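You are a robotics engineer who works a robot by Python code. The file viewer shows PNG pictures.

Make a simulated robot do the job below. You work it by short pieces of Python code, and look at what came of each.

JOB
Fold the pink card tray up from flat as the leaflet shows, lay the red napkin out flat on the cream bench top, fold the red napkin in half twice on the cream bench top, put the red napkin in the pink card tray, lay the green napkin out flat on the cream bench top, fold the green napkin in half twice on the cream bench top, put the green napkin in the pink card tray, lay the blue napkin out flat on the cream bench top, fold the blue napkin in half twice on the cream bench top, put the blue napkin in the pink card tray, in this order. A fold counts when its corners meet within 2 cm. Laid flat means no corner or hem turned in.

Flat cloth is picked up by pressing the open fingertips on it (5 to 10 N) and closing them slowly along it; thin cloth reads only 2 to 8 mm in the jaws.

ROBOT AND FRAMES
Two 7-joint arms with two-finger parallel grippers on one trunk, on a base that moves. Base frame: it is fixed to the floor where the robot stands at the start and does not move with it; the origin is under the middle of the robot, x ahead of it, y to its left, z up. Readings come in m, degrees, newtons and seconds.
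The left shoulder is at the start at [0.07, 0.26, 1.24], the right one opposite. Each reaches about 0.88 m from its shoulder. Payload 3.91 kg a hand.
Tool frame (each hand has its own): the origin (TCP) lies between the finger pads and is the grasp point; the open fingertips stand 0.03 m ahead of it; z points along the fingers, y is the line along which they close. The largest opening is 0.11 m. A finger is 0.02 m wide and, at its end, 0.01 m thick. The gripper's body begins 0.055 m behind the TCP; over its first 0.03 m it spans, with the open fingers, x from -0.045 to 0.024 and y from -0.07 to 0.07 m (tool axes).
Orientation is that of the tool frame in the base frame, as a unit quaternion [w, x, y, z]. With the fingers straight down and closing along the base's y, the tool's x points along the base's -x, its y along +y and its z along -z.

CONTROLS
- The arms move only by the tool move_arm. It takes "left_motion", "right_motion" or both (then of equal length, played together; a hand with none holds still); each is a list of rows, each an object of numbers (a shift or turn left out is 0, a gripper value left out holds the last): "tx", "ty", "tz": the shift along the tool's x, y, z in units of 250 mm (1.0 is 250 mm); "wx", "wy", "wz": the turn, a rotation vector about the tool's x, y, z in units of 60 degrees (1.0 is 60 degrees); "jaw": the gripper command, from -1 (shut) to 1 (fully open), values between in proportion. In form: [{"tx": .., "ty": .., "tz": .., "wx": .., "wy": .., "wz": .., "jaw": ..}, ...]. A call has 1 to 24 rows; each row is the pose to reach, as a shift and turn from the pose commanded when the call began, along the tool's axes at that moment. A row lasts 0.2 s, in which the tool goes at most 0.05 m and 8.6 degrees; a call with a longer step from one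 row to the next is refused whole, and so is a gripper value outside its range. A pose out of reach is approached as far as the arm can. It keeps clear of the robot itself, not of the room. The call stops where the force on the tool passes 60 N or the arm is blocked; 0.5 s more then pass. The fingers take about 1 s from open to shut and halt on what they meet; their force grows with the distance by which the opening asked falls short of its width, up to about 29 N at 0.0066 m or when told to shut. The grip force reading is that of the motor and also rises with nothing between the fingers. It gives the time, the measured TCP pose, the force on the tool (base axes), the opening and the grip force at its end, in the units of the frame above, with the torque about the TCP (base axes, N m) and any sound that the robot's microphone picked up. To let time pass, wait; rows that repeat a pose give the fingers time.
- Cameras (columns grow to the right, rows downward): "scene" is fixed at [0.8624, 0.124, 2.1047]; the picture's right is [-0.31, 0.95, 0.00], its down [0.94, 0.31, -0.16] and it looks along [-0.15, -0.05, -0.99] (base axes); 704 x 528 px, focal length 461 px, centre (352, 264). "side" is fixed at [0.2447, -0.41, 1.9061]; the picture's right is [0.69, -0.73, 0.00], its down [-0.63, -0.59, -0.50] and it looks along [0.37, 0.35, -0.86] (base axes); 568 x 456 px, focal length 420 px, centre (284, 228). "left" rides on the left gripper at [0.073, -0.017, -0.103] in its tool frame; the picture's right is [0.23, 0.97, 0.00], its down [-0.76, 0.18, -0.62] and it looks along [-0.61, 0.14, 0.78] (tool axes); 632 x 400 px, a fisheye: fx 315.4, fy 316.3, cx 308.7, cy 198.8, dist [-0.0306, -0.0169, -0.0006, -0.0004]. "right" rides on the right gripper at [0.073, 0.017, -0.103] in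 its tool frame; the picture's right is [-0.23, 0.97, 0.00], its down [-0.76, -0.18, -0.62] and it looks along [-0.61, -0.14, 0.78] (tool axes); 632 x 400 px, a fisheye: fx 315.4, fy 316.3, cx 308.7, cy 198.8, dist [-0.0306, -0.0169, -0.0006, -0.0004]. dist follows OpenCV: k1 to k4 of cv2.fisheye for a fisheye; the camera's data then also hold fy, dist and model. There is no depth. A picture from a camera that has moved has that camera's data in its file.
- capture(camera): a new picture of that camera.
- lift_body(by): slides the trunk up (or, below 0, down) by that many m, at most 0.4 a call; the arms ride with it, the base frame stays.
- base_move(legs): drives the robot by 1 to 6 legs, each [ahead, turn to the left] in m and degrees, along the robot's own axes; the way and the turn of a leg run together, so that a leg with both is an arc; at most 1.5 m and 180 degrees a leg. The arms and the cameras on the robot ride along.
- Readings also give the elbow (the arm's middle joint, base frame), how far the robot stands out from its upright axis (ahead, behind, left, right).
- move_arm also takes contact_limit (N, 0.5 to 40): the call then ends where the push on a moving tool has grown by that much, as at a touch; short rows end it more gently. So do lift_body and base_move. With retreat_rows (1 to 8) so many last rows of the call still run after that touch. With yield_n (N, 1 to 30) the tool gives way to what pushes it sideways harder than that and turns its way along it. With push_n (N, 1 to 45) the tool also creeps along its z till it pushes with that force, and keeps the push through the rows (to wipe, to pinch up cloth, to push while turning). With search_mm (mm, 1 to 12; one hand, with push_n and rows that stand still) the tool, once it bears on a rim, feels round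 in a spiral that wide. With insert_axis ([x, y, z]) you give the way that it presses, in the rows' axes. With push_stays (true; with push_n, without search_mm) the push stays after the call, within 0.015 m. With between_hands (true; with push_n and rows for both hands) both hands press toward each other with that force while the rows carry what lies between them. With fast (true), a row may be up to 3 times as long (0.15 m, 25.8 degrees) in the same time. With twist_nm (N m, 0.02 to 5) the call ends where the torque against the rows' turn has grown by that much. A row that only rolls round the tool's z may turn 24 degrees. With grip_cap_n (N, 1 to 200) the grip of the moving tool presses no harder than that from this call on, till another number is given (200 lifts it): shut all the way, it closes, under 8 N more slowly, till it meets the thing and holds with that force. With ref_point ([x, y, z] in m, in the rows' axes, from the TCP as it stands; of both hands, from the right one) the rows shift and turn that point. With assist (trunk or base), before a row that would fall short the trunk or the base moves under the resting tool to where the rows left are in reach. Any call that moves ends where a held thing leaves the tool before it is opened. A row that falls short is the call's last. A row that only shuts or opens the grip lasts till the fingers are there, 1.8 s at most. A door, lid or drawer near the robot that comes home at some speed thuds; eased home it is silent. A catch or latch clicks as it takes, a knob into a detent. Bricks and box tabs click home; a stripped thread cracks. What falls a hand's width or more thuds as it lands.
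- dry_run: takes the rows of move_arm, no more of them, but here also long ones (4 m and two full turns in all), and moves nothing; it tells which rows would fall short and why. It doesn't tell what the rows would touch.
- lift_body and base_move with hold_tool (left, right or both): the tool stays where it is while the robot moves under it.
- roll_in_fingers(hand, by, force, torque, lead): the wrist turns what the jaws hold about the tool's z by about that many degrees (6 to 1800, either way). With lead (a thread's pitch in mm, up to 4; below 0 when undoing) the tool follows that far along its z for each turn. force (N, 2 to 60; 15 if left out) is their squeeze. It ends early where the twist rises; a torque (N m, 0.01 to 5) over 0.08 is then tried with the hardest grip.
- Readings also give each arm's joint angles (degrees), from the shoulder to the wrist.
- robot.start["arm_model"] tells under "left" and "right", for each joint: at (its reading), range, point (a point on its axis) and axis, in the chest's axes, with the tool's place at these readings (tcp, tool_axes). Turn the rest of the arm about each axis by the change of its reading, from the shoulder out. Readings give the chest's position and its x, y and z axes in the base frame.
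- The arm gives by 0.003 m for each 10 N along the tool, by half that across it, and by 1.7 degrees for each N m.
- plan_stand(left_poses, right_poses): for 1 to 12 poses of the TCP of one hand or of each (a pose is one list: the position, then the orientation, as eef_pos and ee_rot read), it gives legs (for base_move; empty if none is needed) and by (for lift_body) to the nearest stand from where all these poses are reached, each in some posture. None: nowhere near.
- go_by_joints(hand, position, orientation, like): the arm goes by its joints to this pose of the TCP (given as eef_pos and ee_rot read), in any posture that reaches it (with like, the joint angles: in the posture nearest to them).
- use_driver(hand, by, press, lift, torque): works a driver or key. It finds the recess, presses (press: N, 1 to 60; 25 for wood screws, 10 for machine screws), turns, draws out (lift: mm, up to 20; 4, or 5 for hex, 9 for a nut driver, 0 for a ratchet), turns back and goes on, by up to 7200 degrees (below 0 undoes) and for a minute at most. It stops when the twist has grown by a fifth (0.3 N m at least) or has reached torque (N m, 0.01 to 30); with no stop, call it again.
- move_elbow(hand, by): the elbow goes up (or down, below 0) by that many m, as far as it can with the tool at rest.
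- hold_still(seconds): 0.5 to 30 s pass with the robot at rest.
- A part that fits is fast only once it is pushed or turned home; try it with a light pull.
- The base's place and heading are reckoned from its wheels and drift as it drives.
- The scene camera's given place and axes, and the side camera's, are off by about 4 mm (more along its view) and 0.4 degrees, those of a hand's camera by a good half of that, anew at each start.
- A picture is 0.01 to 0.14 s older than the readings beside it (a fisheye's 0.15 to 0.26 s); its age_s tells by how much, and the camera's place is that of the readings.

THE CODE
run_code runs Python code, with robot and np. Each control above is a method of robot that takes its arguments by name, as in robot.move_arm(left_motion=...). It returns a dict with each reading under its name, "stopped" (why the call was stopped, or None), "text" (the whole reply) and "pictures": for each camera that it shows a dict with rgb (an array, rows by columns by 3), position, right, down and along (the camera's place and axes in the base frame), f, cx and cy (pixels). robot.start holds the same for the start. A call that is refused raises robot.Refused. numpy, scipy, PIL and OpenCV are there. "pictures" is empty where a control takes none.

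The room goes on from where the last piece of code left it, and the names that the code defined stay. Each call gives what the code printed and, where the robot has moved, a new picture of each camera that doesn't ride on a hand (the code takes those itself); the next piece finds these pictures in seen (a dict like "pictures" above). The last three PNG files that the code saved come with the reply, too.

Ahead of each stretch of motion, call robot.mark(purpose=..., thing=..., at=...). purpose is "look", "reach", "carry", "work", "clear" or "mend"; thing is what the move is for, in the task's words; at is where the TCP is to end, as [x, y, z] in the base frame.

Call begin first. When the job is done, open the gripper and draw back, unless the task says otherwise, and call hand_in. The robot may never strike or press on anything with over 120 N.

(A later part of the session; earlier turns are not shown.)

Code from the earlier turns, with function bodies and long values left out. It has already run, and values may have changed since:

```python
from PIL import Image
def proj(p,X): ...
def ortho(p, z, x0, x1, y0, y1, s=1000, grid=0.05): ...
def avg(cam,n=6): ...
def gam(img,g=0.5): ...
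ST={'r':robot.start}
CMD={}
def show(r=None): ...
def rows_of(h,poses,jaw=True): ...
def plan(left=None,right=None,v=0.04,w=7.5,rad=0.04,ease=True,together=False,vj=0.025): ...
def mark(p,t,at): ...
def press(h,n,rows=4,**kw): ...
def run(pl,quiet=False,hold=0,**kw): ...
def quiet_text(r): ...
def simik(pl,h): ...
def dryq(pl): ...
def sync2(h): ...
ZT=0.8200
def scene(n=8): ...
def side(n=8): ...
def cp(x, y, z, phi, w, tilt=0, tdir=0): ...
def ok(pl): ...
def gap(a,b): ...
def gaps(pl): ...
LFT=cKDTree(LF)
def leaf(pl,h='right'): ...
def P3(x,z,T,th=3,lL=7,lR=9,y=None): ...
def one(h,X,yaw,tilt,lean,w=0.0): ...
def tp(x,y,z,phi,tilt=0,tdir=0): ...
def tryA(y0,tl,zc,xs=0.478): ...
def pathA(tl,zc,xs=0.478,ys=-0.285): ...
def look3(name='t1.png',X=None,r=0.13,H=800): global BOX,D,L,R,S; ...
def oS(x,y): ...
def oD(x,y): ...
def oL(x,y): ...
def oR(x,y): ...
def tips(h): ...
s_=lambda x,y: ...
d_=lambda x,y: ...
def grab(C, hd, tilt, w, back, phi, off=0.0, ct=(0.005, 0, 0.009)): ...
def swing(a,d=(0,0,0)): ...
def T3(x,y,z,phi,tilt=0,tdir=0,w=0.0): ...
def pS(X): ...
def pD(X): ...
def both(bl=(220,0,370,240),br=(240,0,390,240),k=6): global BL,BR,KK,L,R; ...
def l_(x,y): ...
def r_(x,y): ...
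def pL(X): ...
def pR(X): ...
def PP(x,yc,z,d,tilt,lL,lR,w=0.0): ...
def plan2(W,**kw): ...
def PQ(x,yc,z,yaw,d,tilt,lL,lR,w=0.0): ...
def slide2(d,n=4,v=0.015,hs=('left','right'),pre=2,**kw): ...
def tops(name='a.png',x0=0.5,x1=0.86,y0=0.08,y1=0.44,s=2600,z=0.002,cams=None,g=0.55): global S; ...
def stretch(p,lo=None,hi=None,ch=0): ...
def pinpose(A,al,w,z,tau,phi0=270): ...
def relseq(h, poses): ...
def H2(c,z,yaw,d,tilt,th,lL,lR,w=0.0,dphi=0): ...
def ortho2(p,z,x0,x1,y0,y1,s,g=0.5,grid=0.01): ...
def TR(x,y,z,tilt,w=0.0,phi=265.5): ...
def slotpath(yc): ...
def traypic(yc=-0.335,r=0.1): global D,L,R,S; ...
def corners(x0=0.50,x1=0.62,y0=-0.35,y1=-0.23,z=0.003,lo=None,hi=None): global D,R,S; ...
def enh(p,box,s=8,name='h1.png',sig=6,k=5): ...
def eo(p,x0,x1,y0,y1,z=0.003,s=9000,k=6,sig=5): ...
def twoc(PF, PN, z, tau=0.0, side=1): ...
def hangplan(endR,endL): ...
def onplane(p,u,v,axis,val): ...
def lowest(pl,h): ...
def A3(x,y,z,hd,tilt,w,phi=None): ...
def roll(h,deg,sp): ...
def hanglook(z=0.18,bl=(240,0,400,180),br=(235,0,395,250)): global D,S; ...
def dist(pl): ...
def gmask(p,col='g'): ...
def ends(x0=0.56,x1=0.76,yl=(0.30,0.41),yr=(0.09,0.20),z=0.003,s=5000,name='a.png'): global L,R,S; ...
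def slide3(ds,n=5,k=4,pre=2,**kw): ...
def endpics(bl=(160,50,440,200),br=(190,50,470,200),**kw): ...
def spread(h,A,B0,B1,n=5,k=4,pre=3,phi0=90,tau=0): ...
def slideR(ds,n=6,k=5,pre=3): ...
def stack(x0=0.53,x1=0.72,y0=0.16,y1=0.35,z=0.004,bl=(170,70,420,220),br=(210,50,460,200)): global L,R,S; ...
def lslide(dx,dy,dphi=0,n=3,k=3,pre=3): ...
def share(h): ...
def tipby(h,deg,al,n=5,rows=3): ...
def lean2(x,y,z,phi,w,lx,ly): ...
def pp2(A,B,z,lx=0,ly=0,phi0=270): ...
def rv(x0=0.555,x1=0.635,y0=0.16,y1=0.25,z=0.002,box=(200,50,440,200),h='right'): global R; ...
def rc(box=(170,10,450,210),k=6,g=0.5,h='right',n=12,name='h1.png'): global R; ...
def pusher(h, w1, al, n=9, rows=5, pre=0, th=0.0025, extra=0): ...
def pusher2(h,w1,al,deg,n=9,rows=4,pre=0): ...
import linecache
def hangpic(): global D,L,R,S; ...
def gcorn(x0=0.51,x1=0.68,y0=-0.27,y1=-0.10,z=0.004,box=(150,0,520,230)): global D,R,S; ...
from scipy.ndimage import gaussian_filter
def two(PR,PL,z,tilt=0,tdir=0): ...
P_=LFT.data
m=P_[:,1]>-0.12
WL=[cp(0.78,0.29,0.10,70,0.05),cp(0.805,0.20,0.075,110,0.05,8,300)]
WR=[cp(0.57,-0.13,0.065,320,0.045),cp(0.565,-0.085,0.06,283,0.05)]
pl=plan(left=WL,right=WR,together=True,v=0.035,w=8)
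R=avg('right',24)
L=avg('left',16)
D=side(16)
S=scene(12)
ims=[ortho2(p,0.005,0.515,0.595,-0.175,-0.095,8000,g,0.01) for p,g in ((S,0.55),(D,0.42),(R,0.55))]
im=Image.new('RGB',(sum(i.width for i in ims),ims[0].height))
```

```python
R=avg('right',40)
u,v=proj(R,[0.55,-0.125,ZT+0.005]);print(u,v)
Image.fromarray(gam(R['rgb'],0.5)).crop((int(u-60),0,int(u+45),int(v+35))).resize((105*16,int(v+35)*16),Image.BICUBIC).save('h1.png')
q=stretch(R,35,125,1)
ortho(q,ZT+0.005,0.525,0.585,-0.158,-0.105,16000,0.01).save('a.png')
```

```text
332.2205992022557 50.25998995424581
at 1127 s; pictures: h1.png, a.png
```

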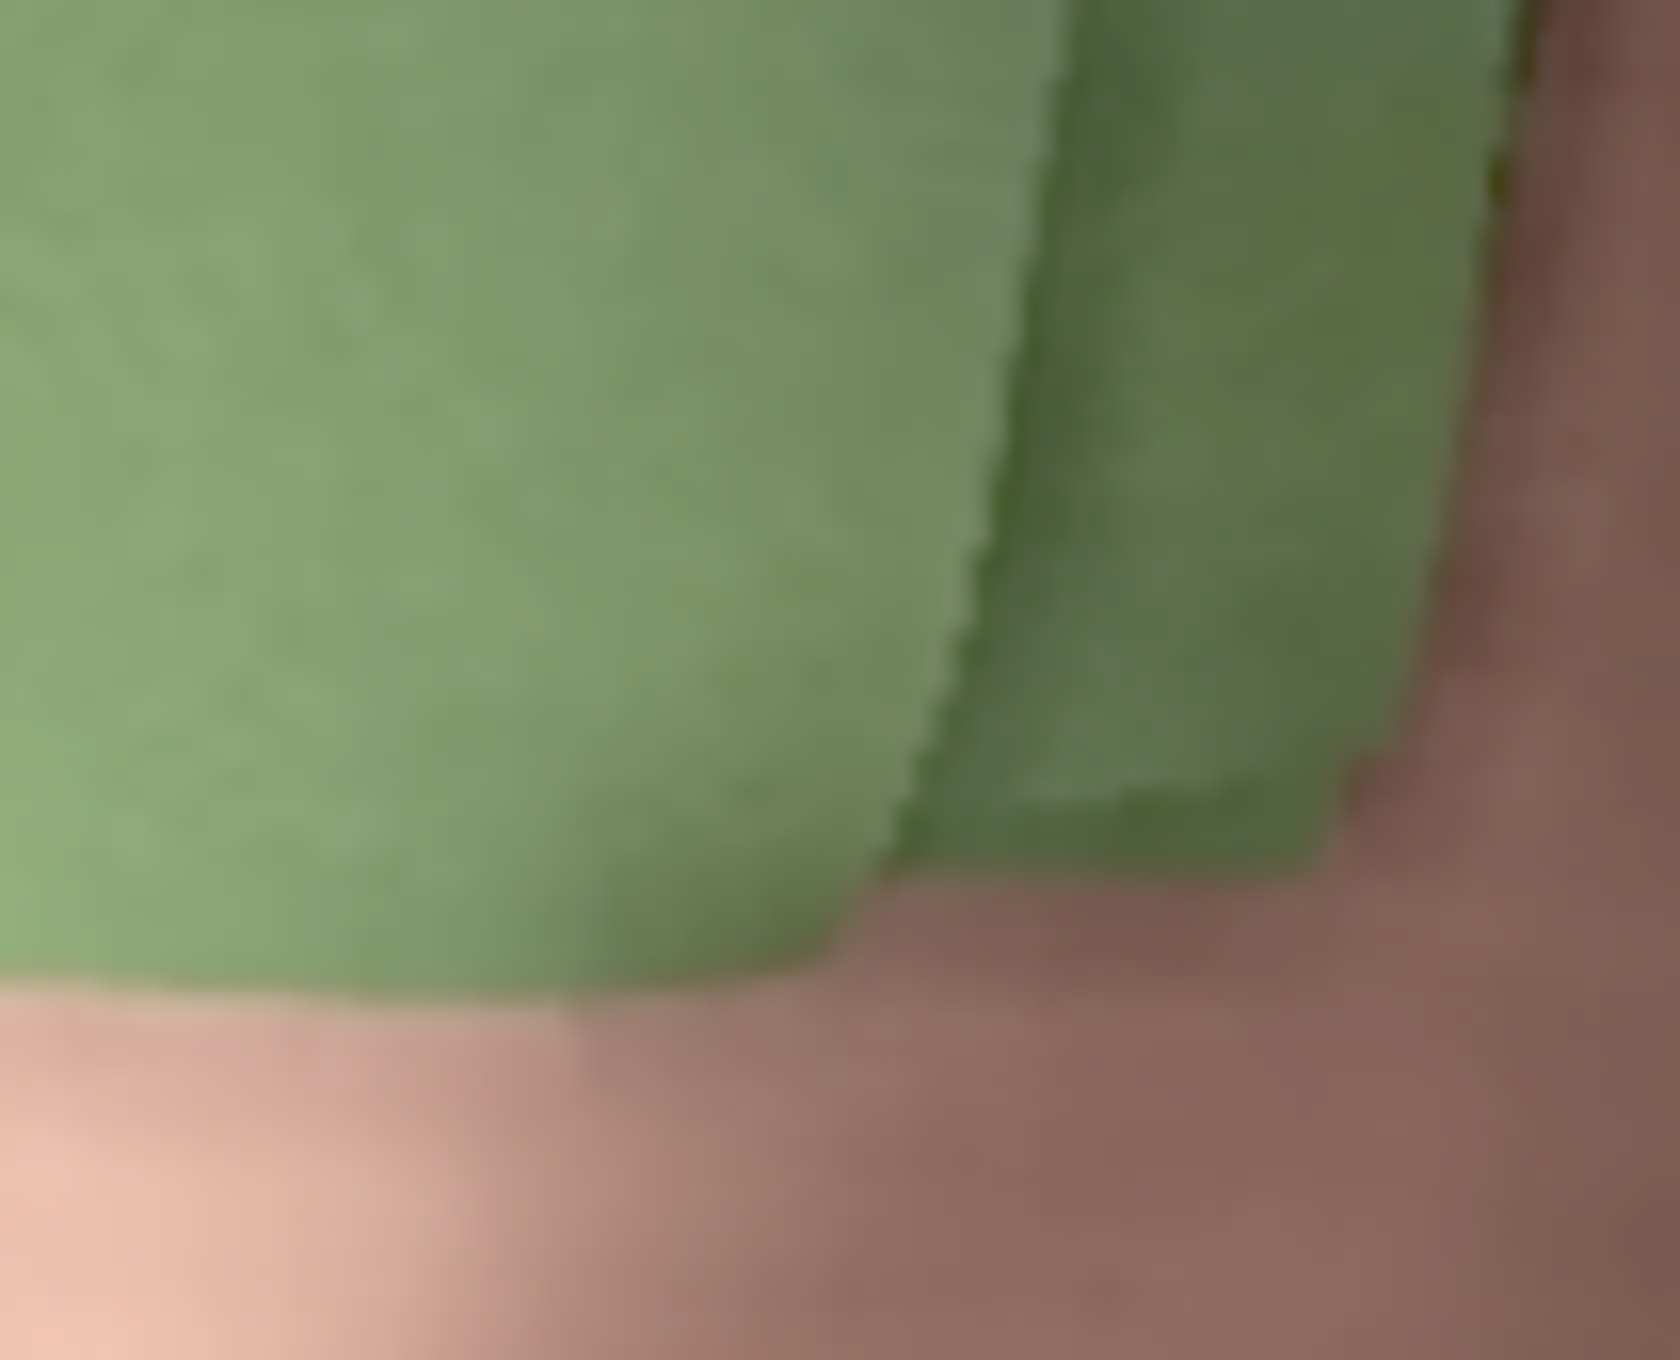

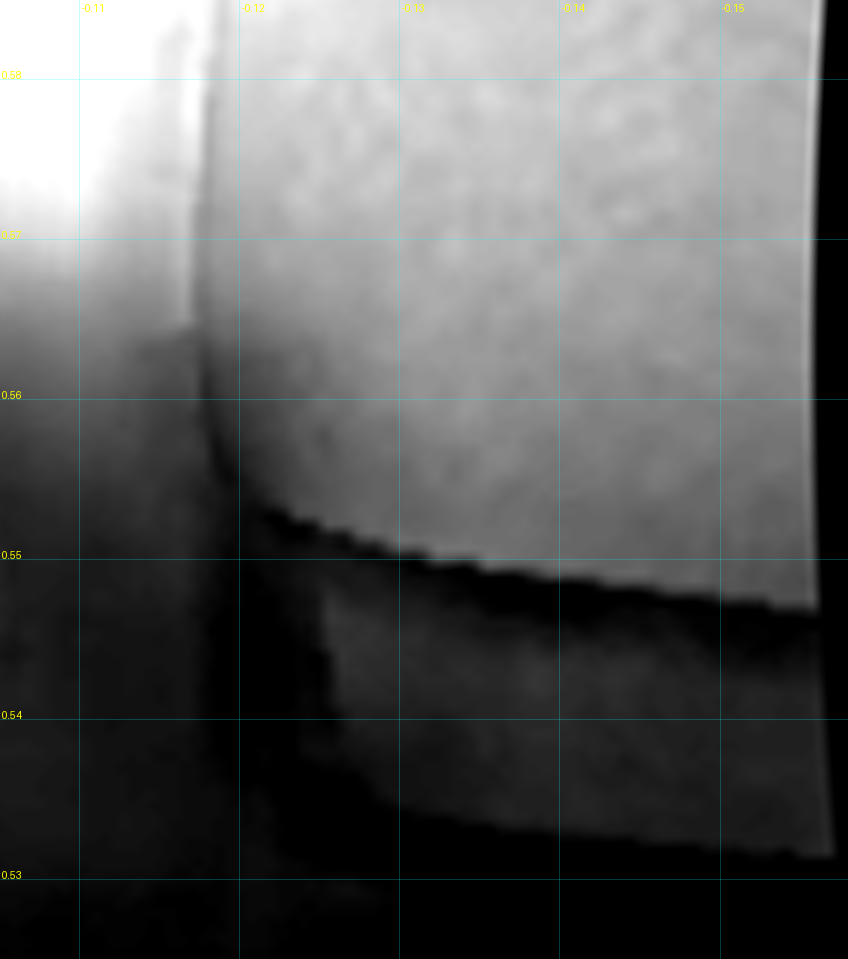

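```python
def PM(P,M,z,dh=0.0016):
    P=np.array(P);M=np.array(M);d=M-P;g=np.linalg.norm(d)
    return pinpose(P,np.degrees(np.arctan2(d[1],d[0])),g-0.015,z,np.degrees(np.arctan(dh/(g-0.008))))
Pn=np.array([0.5325,-0.141]);M0=np.array([0.574,-0.1265]);M1=M0+[-0.0105,-0.008]
W=[cp(0.557,-0.125,0.05,287,0.032),PM(Pn,M0,0.022)]
mark('mend','green napkin',PM(Pn,M0,0.004)[0])
pl=plan(right=W,v=0.02,rad=0.015)
if ok(pl): run(pl)
def hem(name='h1.png'):
    global R
    R=avg('right',16);u,v=proj(R,[0.553,-0.135,ZT+0.005])
    Image.fromarray(gam(R['rgb'],0.5)).crop((int(u-90),int(v-65),int(u+80),int(v+55))).resize((1700,1200),Image.BICUBIC).save(name)
    ortho2(R,0.005,0.51,0.60,-0.185,-0.095,11000,0.5,0.01).save('a.png');print(R['position'],tips('right'))
hem()
```

```text
t 1129.2 stopped None {}
left [0.8014 0.2058 0.9259] z [ 0.067 -0.124 -0.99 ] phi 110.1 F [-0.4, 0.8, 0.0] w 0.0501 g 0.1 
    q [73.8, -1.7, -101.4, 66.9, -65.4, -9.7, 73.9] el [0.6504, 0.4198, 1.259]
right [ 0.5519 -0.1354  0.8693] z [ 0.038  0.002 -0.999] phi -71.0 F [0.4, -0.6, -0.2] w 0.0289 g 0.0 
    q [55.9, 48.0, -121.3, 132.6, -56.0, -56.2, 68.1] el [0.6878, -0.3396, 1.2041]
[ 0.5562 -0.2106  0.9721] [ 0.5531 -0.1353  0.8393]
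at 1129 s; pictures: scene, side, h1.png, a.png
```

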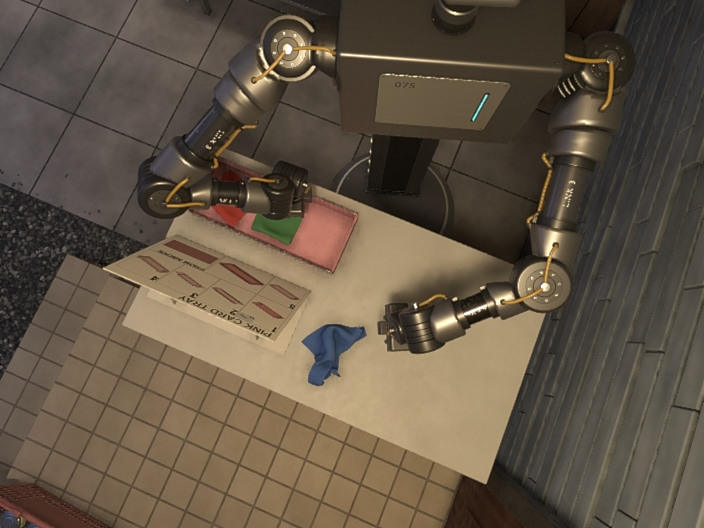

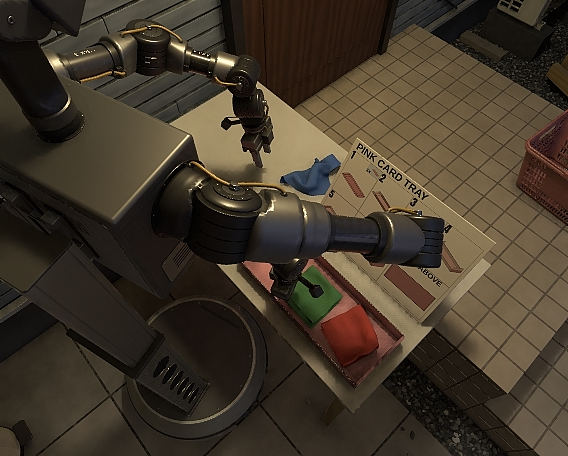

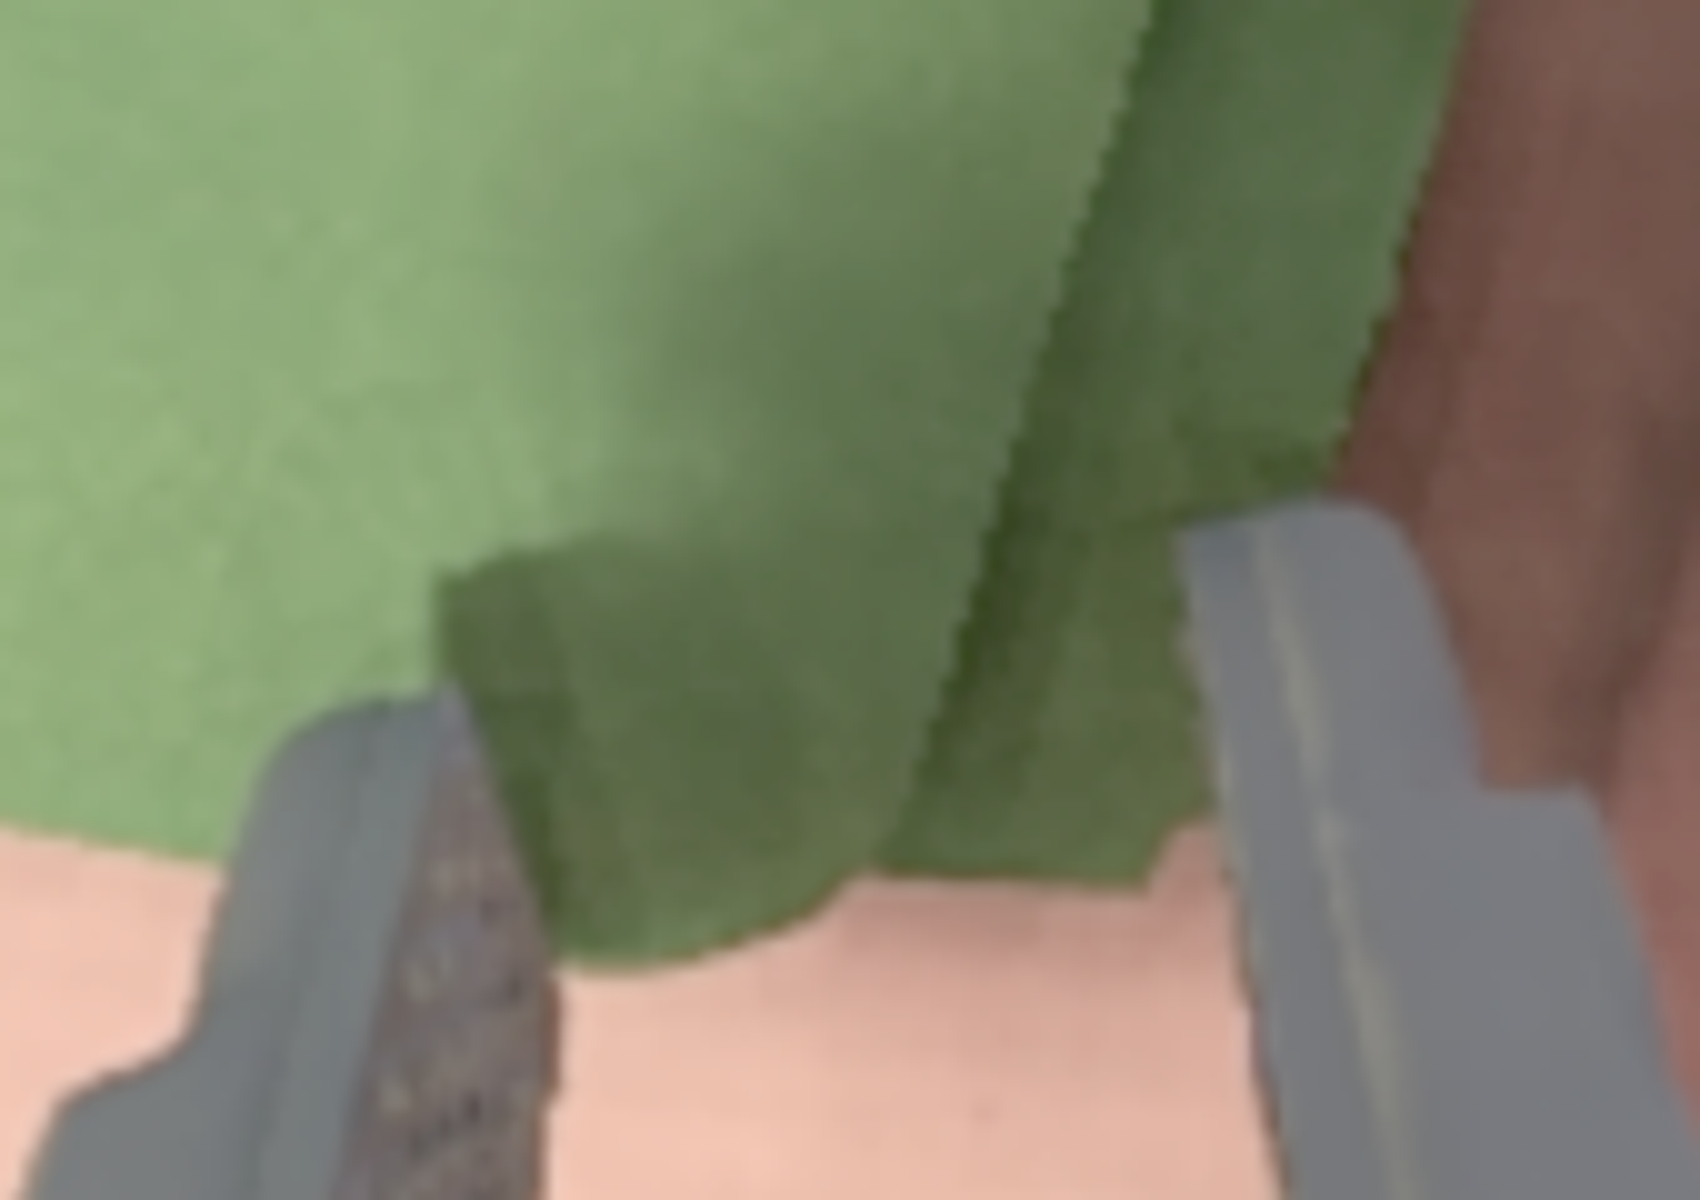

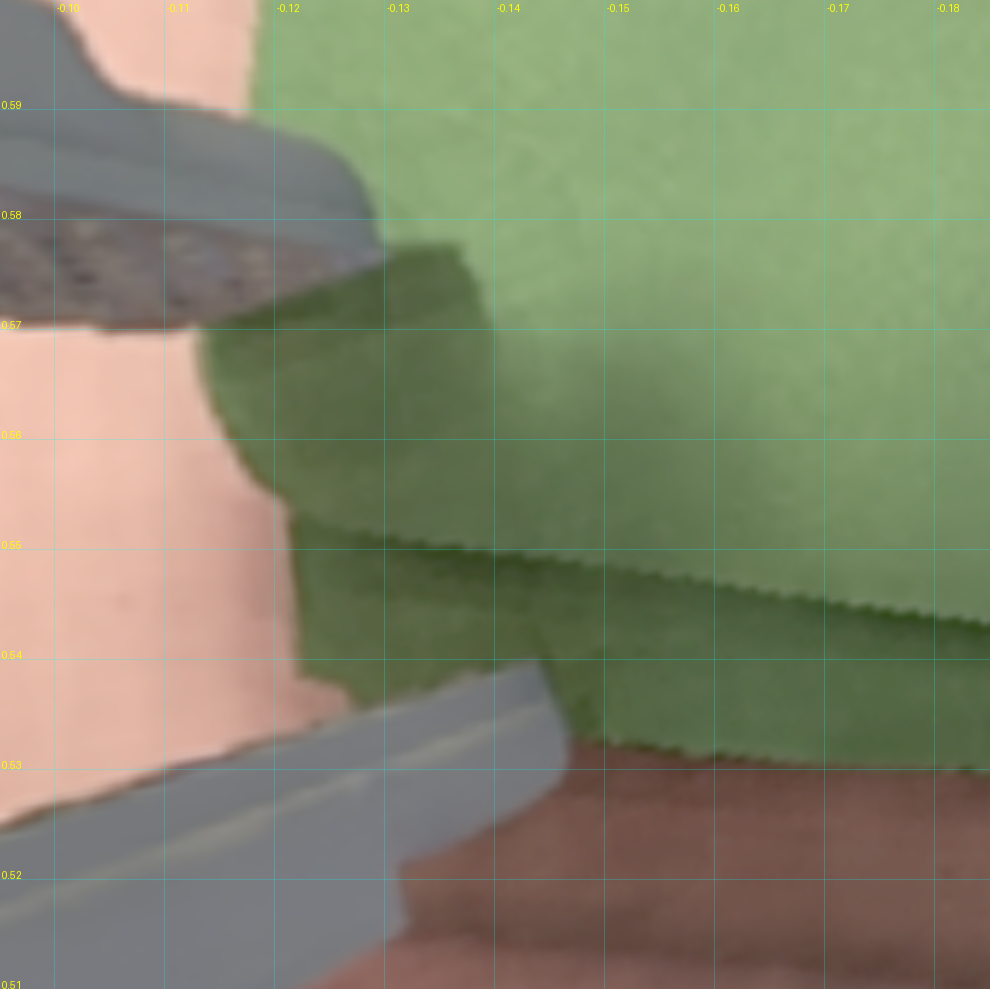

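```python
run(plan(right=[PM(Pn,M0,0.007)],v=0.008),quiet=True)
press('right',5,4);share('right');print(tips('right'),ST['r']['right_ee_rot'])
R=avg('right',10);im0=ortho2(R,0.005,0.51,0.60,-0.185,-0.095,10000,0.5,0.01)
poses=[PM(Pn,M0,0.004)]+[PM(Pn,M0+(M1-M0)*k/4,0.004) for k in (1,2,3,4,4)]
seq=relseq('right',poses)
r=robot.move_arm(right_motion=rows_of('right',seq),push_n=5);ST['r']=r;CMD['right'][2]=poses[-1][2];sync2('right');print(quiet_text(r));show();share('right')
hem();im1=ortho2(R,0.005,0.51,0.60,-0.185,-0.095,10000,0.5,0.01)
im=Image.new('RGB',(im0.width*2,im0.height));im.paste(im0,(0,0));im.paste(im1,(im0.width,0));im.save('a.png')
```

```text
>> stops so far: 2, the hardest at 84 N
right F [ 0.4 -0.9  5. ] T [-0.06  0.02  0.02] centre of push (tool x,y) 0.0036 0.0093 base [ 0.5449 -0.1422  0.8245]
[ 0.5525 -0.1357  0.8248] [-0.011, 0.815, -0.58, 0.016]
[]
t 1132.6 stopped None {}
left [0.8018 0.206  0.9262] z [ 0.067 -0.124 -0.99 ] phi 110.1 F [0.1, 0.3, -0.2] w 0.0501 g 0.2 
    q [73.8, -1.7, -101.4, 66.9, -65.4, -9.7, 73.9] el [0.6504, 0.4198, 1.259]
right [ 0.5466 -0.1394  0.8544] z [ 0.067  0.007 -0.998] phi -78.3 F [1.7, -0.2, 4.3] w 0.0145 g 0.1 
    q [51.1, 50.3, -119.5, 130.6, -49.5, -59.5, 66.7] el [0.6672, -0.3507, 1.1958]
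right F [ 1.7 -0.2  4.3] T [-0.01  0.03  0.  ] centre of push (tool x,y) -0.0032 0.0212 base [ 0.5272 -0.1404  0.823 ]
[ 0.5375 -0.2154  0.9584] [ 0.5486 -0.1392  0.8245]
at 1133 s; pictures: scene, side, h1.png, a.png
```

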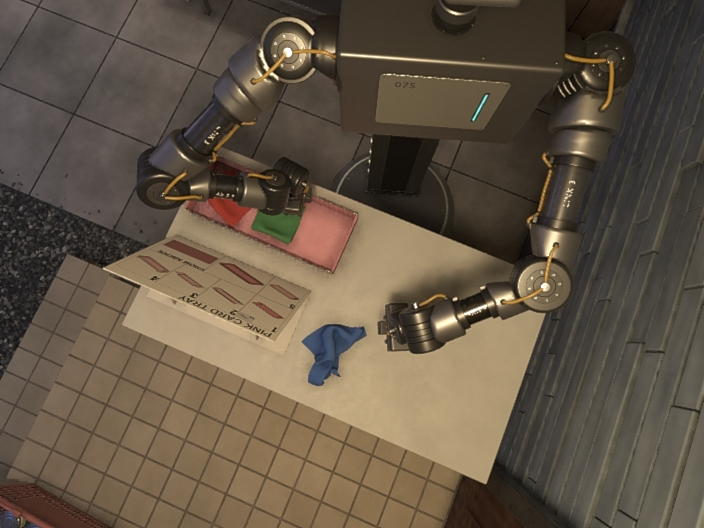

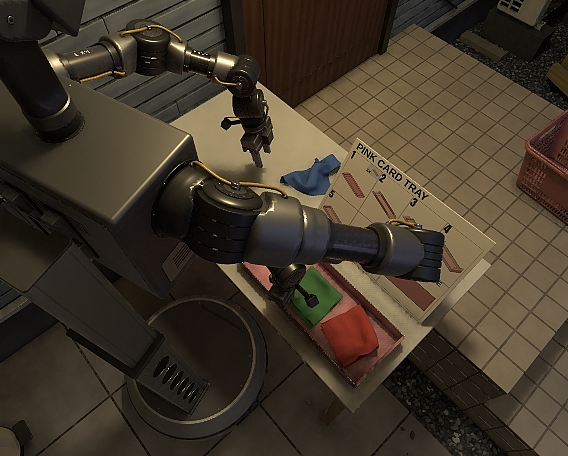

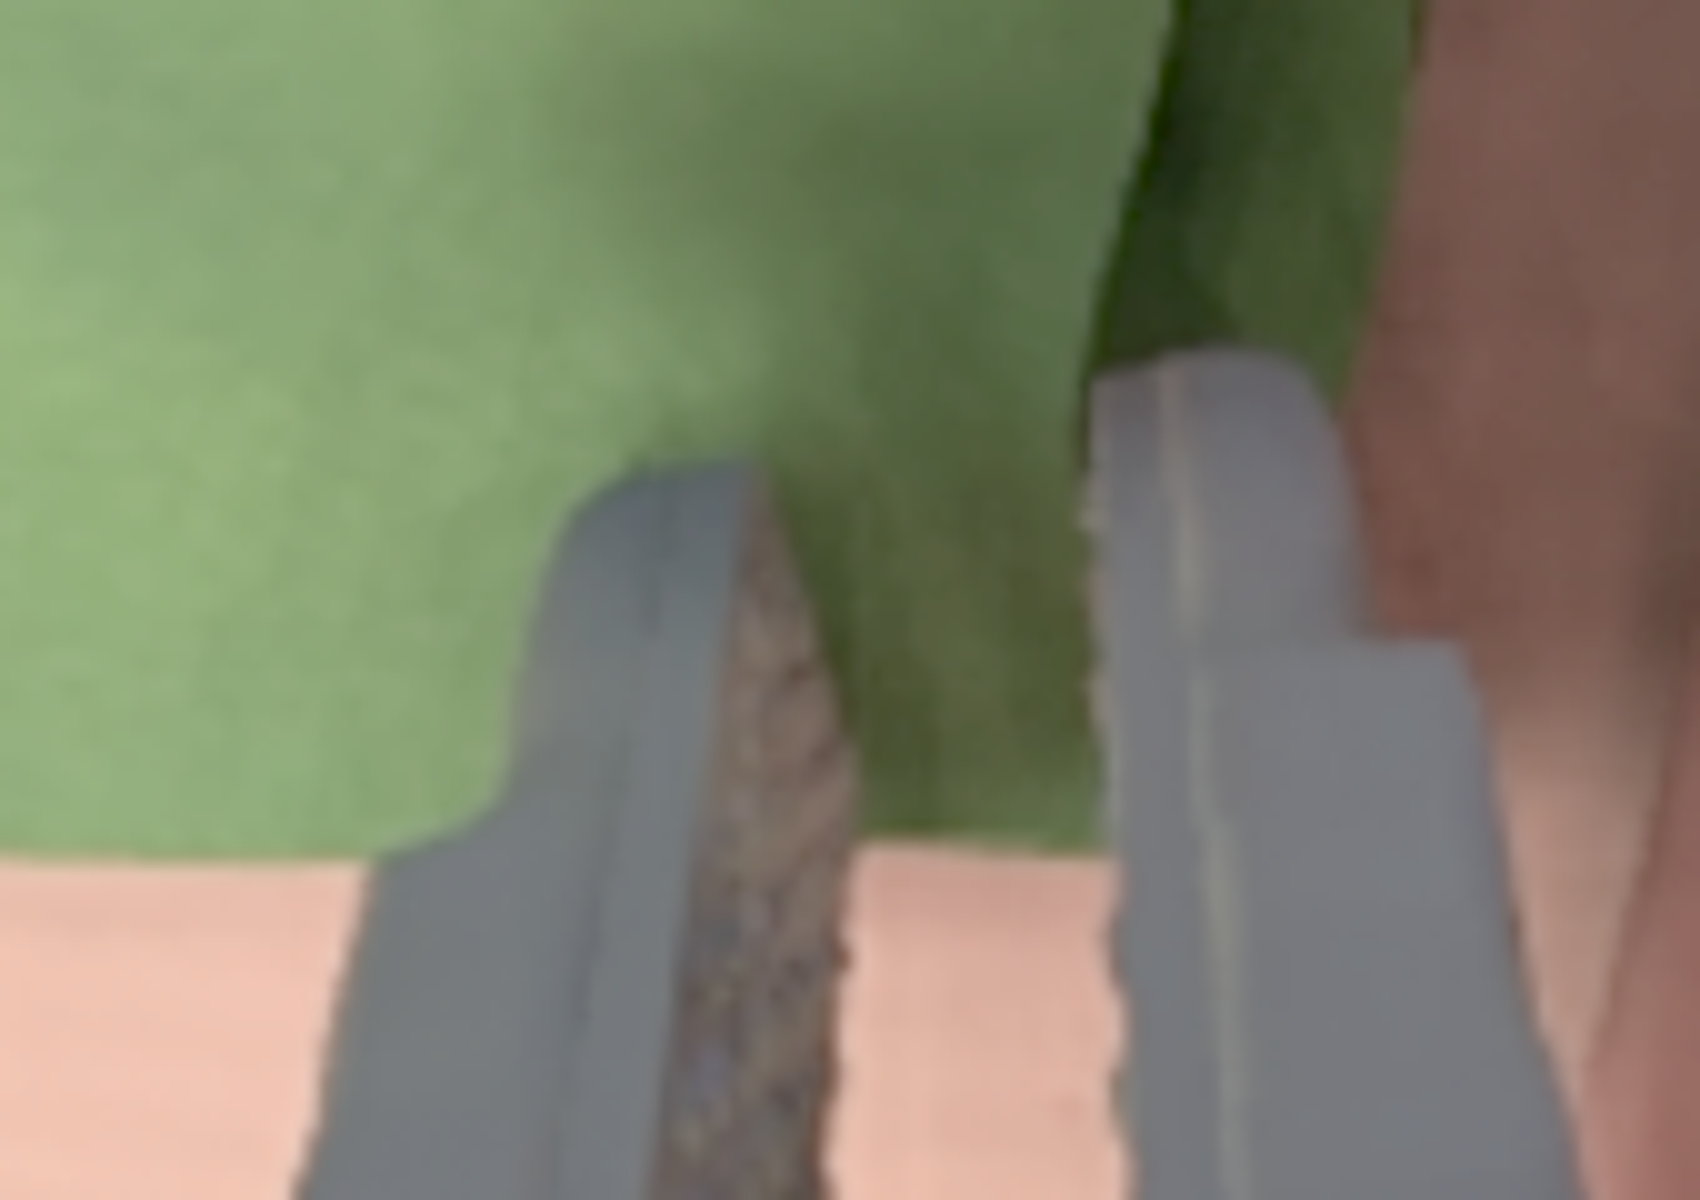

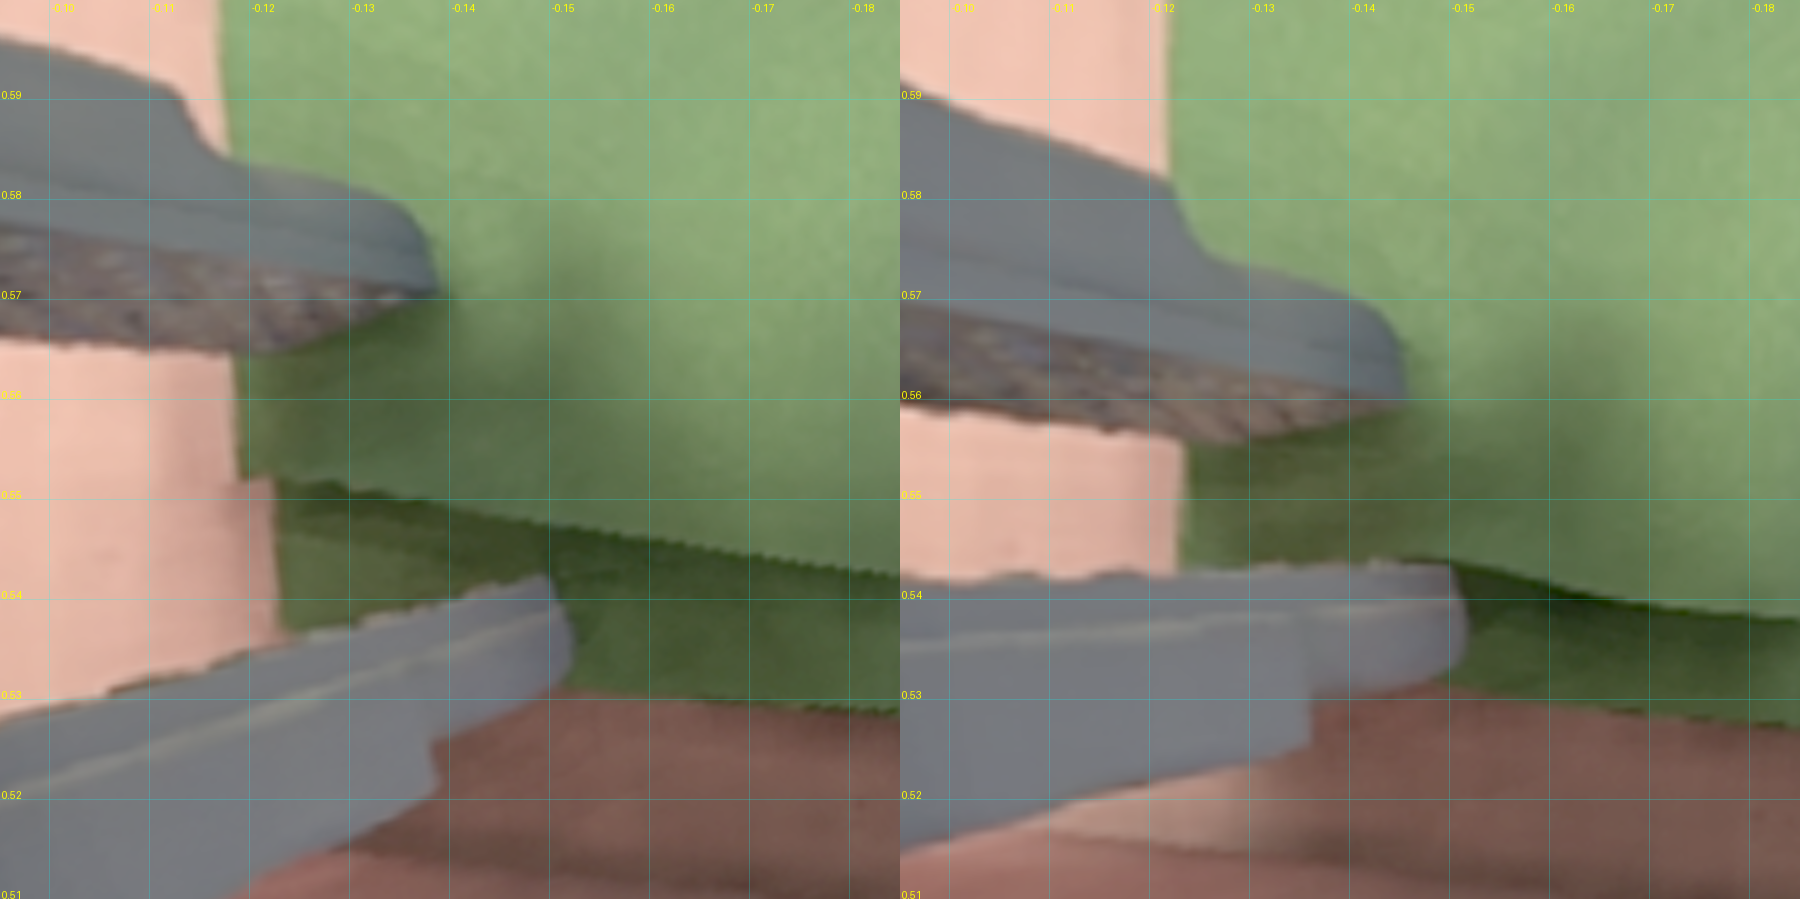

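```python
t=tips('right')
W=[cp(t[0]-0.001,t[1],0.012,281.5,0.0165,3,11),cp(t[0]-0.002,t[1],0.03,281.5,0.02),cp(0.56,-0.09,0.06,280,0.045)]
mark('clear','green napkin',W[-1][0])
run(plan(right=W,v=0.015,rad=0.008))
R=avg('right',30)
u,v=proj(R,[0.55,-0.125,ZT+0.005]);print(u,v,R['position'])
Image.fromarray(gam(R['rgb'],0.5)).crop((int(u-60),0,int(u+45),int(v+35))).resize((105*14,int(v+35)*14),Image.BICUBIC).save('h1.png')
D=side(16)
ims=[ortho2(D,0.005,0.51,0.67,-0.26,-0.10,5800,0.42,0.01),ortho2(R,0.005,0.52,0.59,-0.17,-0.10,13250,0.5,0.01)]
im=Image.new('RGB',(sum(i.width for i in ims),ims[0].height));im.paste(ims[0],(0,0));im.paste(ims[1],(ims[0].width,0));im.save('a.png')
```

```text
t 1135.1 stopped None {}
left [0.8019 0.2058 0.9262] z [ 0.067 -0.124 -0.99 ] phi 110.1 F [0.3, -1.2, -1.0] w 0.0501 g 0.0 
    q [73.8, -1.7, -101.4, 66.9, -65.4, -9.7, 73.9] el [0.6504, 0.4198, 1.259]
right [ 0.5608 -0.0917  0.9111] z [-0.     0.003 -1.   ] phi -80.2 F [0.4, -0.7, -0.5] w 0.0445 g 0.1 
    q [66.2, 34.1, -124.1, 139.2, -71.8, -48.6, 106.8] el [0.7433, -0.2473, 1.2219]
322.5531922202193 53.73021314696305 [ 0.5561 -0.1666  1.0146]
at 1135 s; pictures: scene, side, h1.png, a.png
```

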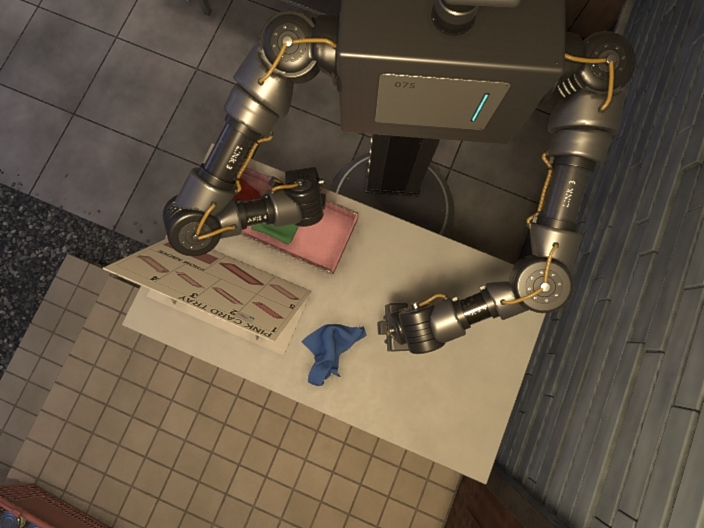

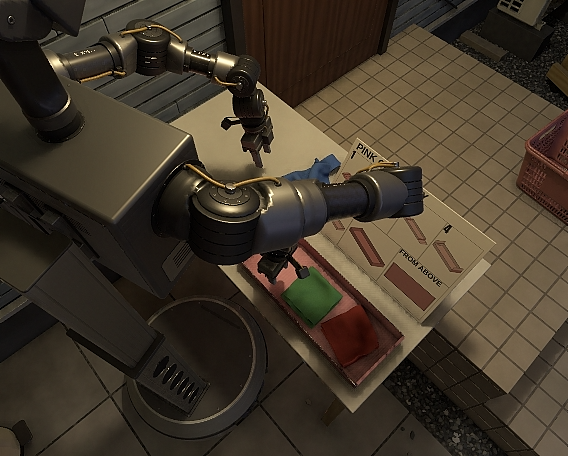

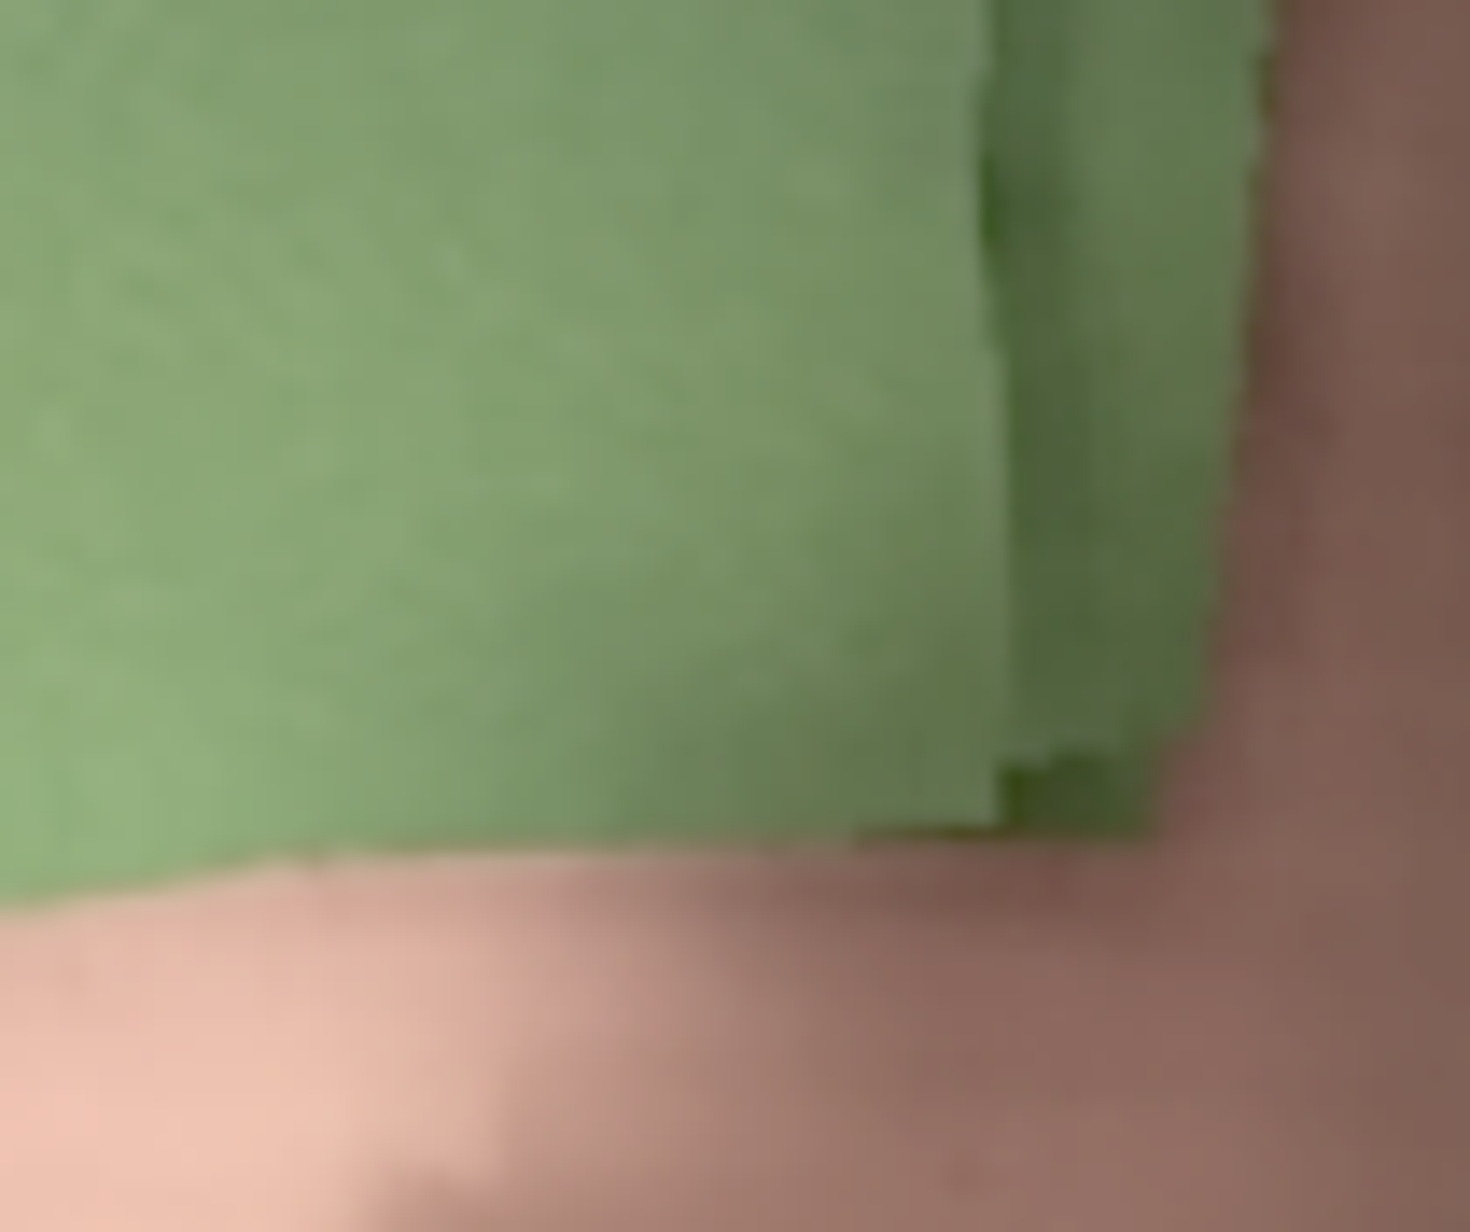

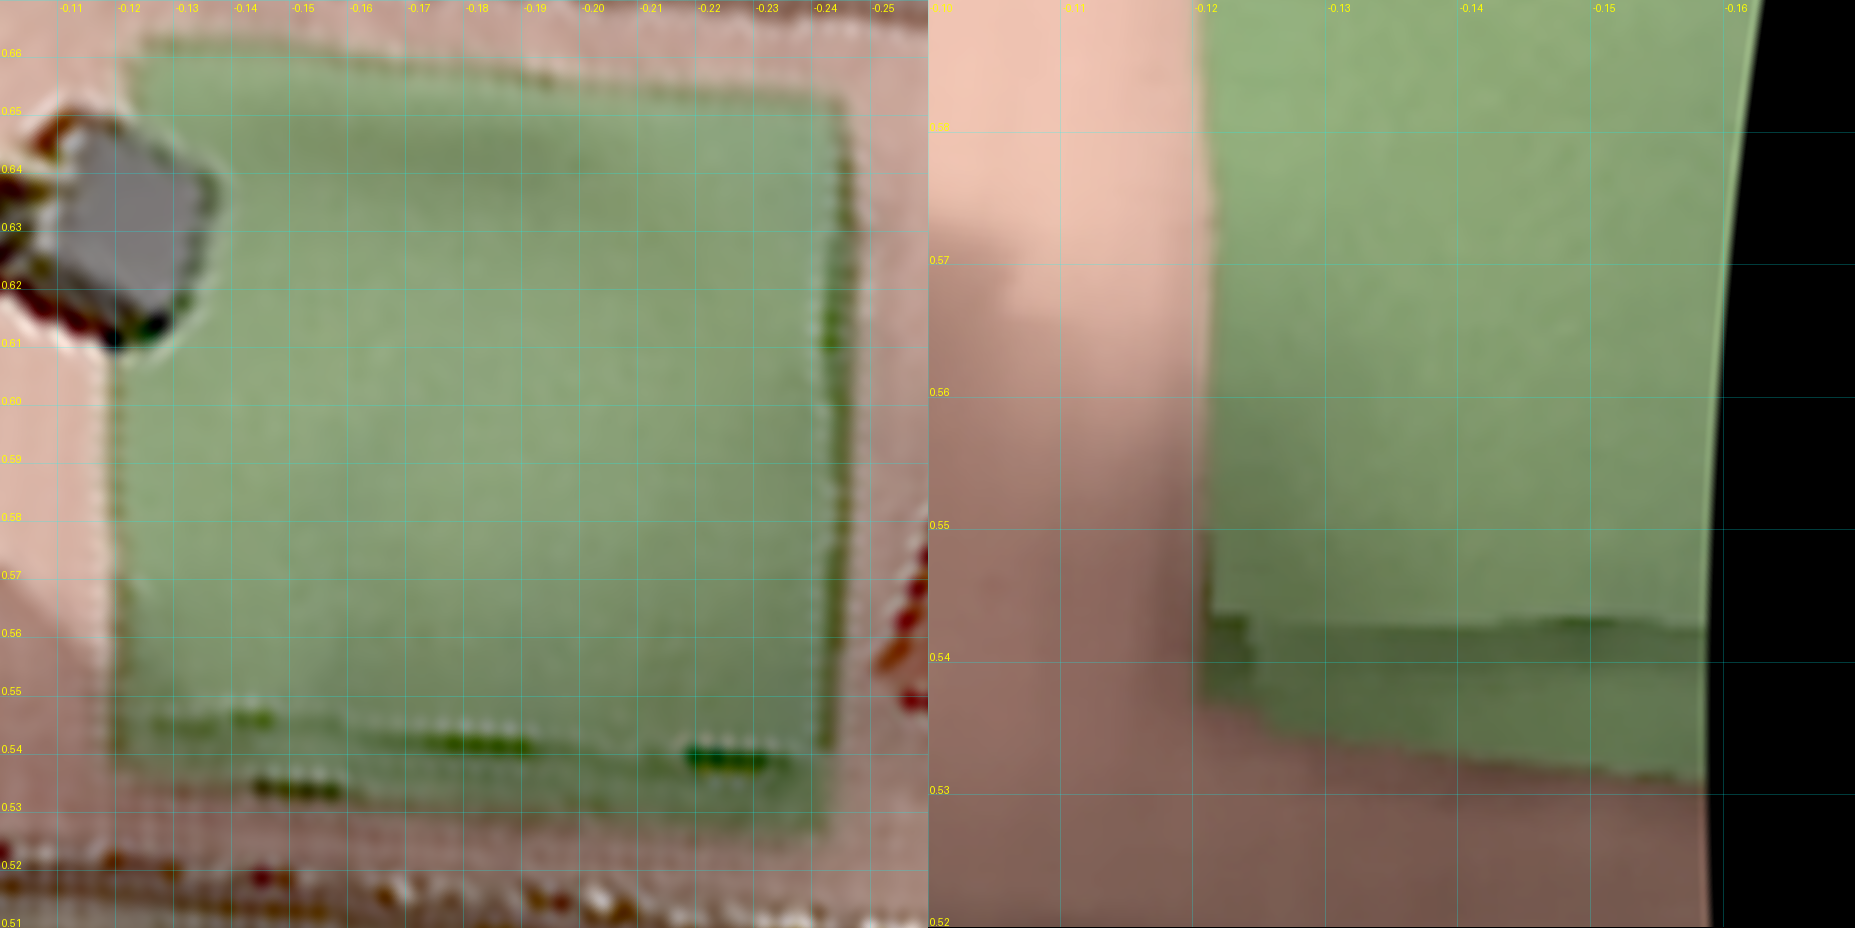

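```python
W=[cp(0.585,-0.085,0.07,330,0.05),cp(0.59,-0.085,0.06,400,0.055,14,265),cp(0.578,-0.098,0.022,441,0.06,30,262)]
pl=plan(right=W,v=0.035,w=8.2,rad=0.02)
print(len(pl['right']),leaf(pl),min(gap(tuple(CMD['left']),b) for b in pl['right']))
mark('look','green napkin',W[-1][0])
if len(pl['right'])<=24 and ok(pl): run(pl)
R=avg('right',50);u,v=proj(R,[0.553,-0.125,ZT+0.006]);print(u,v,R['position'])
g=R['rgb'].astype(float)[int(v-25):int(v+30),int(u-40):int(u+55)]
l=np.log(g[...,1]+5);d=l-gaussian_filter(l,8)
Image.fromarray(np.clip(128+2.2*255*d,0,255).astype(np.uint8)).resize((1900,1100),Image.BICUBIC).save('h1.png')
Image.fromarray(gam(R['rgb'],0.42)).crop((int(u-40),int(v-25),int(u+55),int(v+30))).resize((1900,1100),Image.BICUBIC).save('a.png')
```

```text
22 0.189 0.13160097737581228
t 1139.9 stopped None {}
left [0.8016 0.2062 0.9259] z [ 0.067 -0.124 -0.99 ] phi 110.1 F [-0.4, 1.0, 0.8] w 0.0501 g 0.0 
    q [74.0, -1.5, -101.2, 67.4, -65.7, -9.8, 74.3] el [0.6496, 0.4191, 1.2591]
right [ 0.5803 -0.0831  0.8733] z [-0.071 -0.498 -0.864] phi 81.2 F [-0.8, -0.1, -0.2] w 0.0595 g 0.2 
    q [71.4, 6.1, -137.1, 117.2, -76.2, -16.6, -40.5] el [0.7598, -0.0665, 1.2276]
281.9966307412896 146.75619791660017 [0.6129 0.0271 0.9271]
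at 1140 s; pictures: scene, side, h1.png, a.png
```

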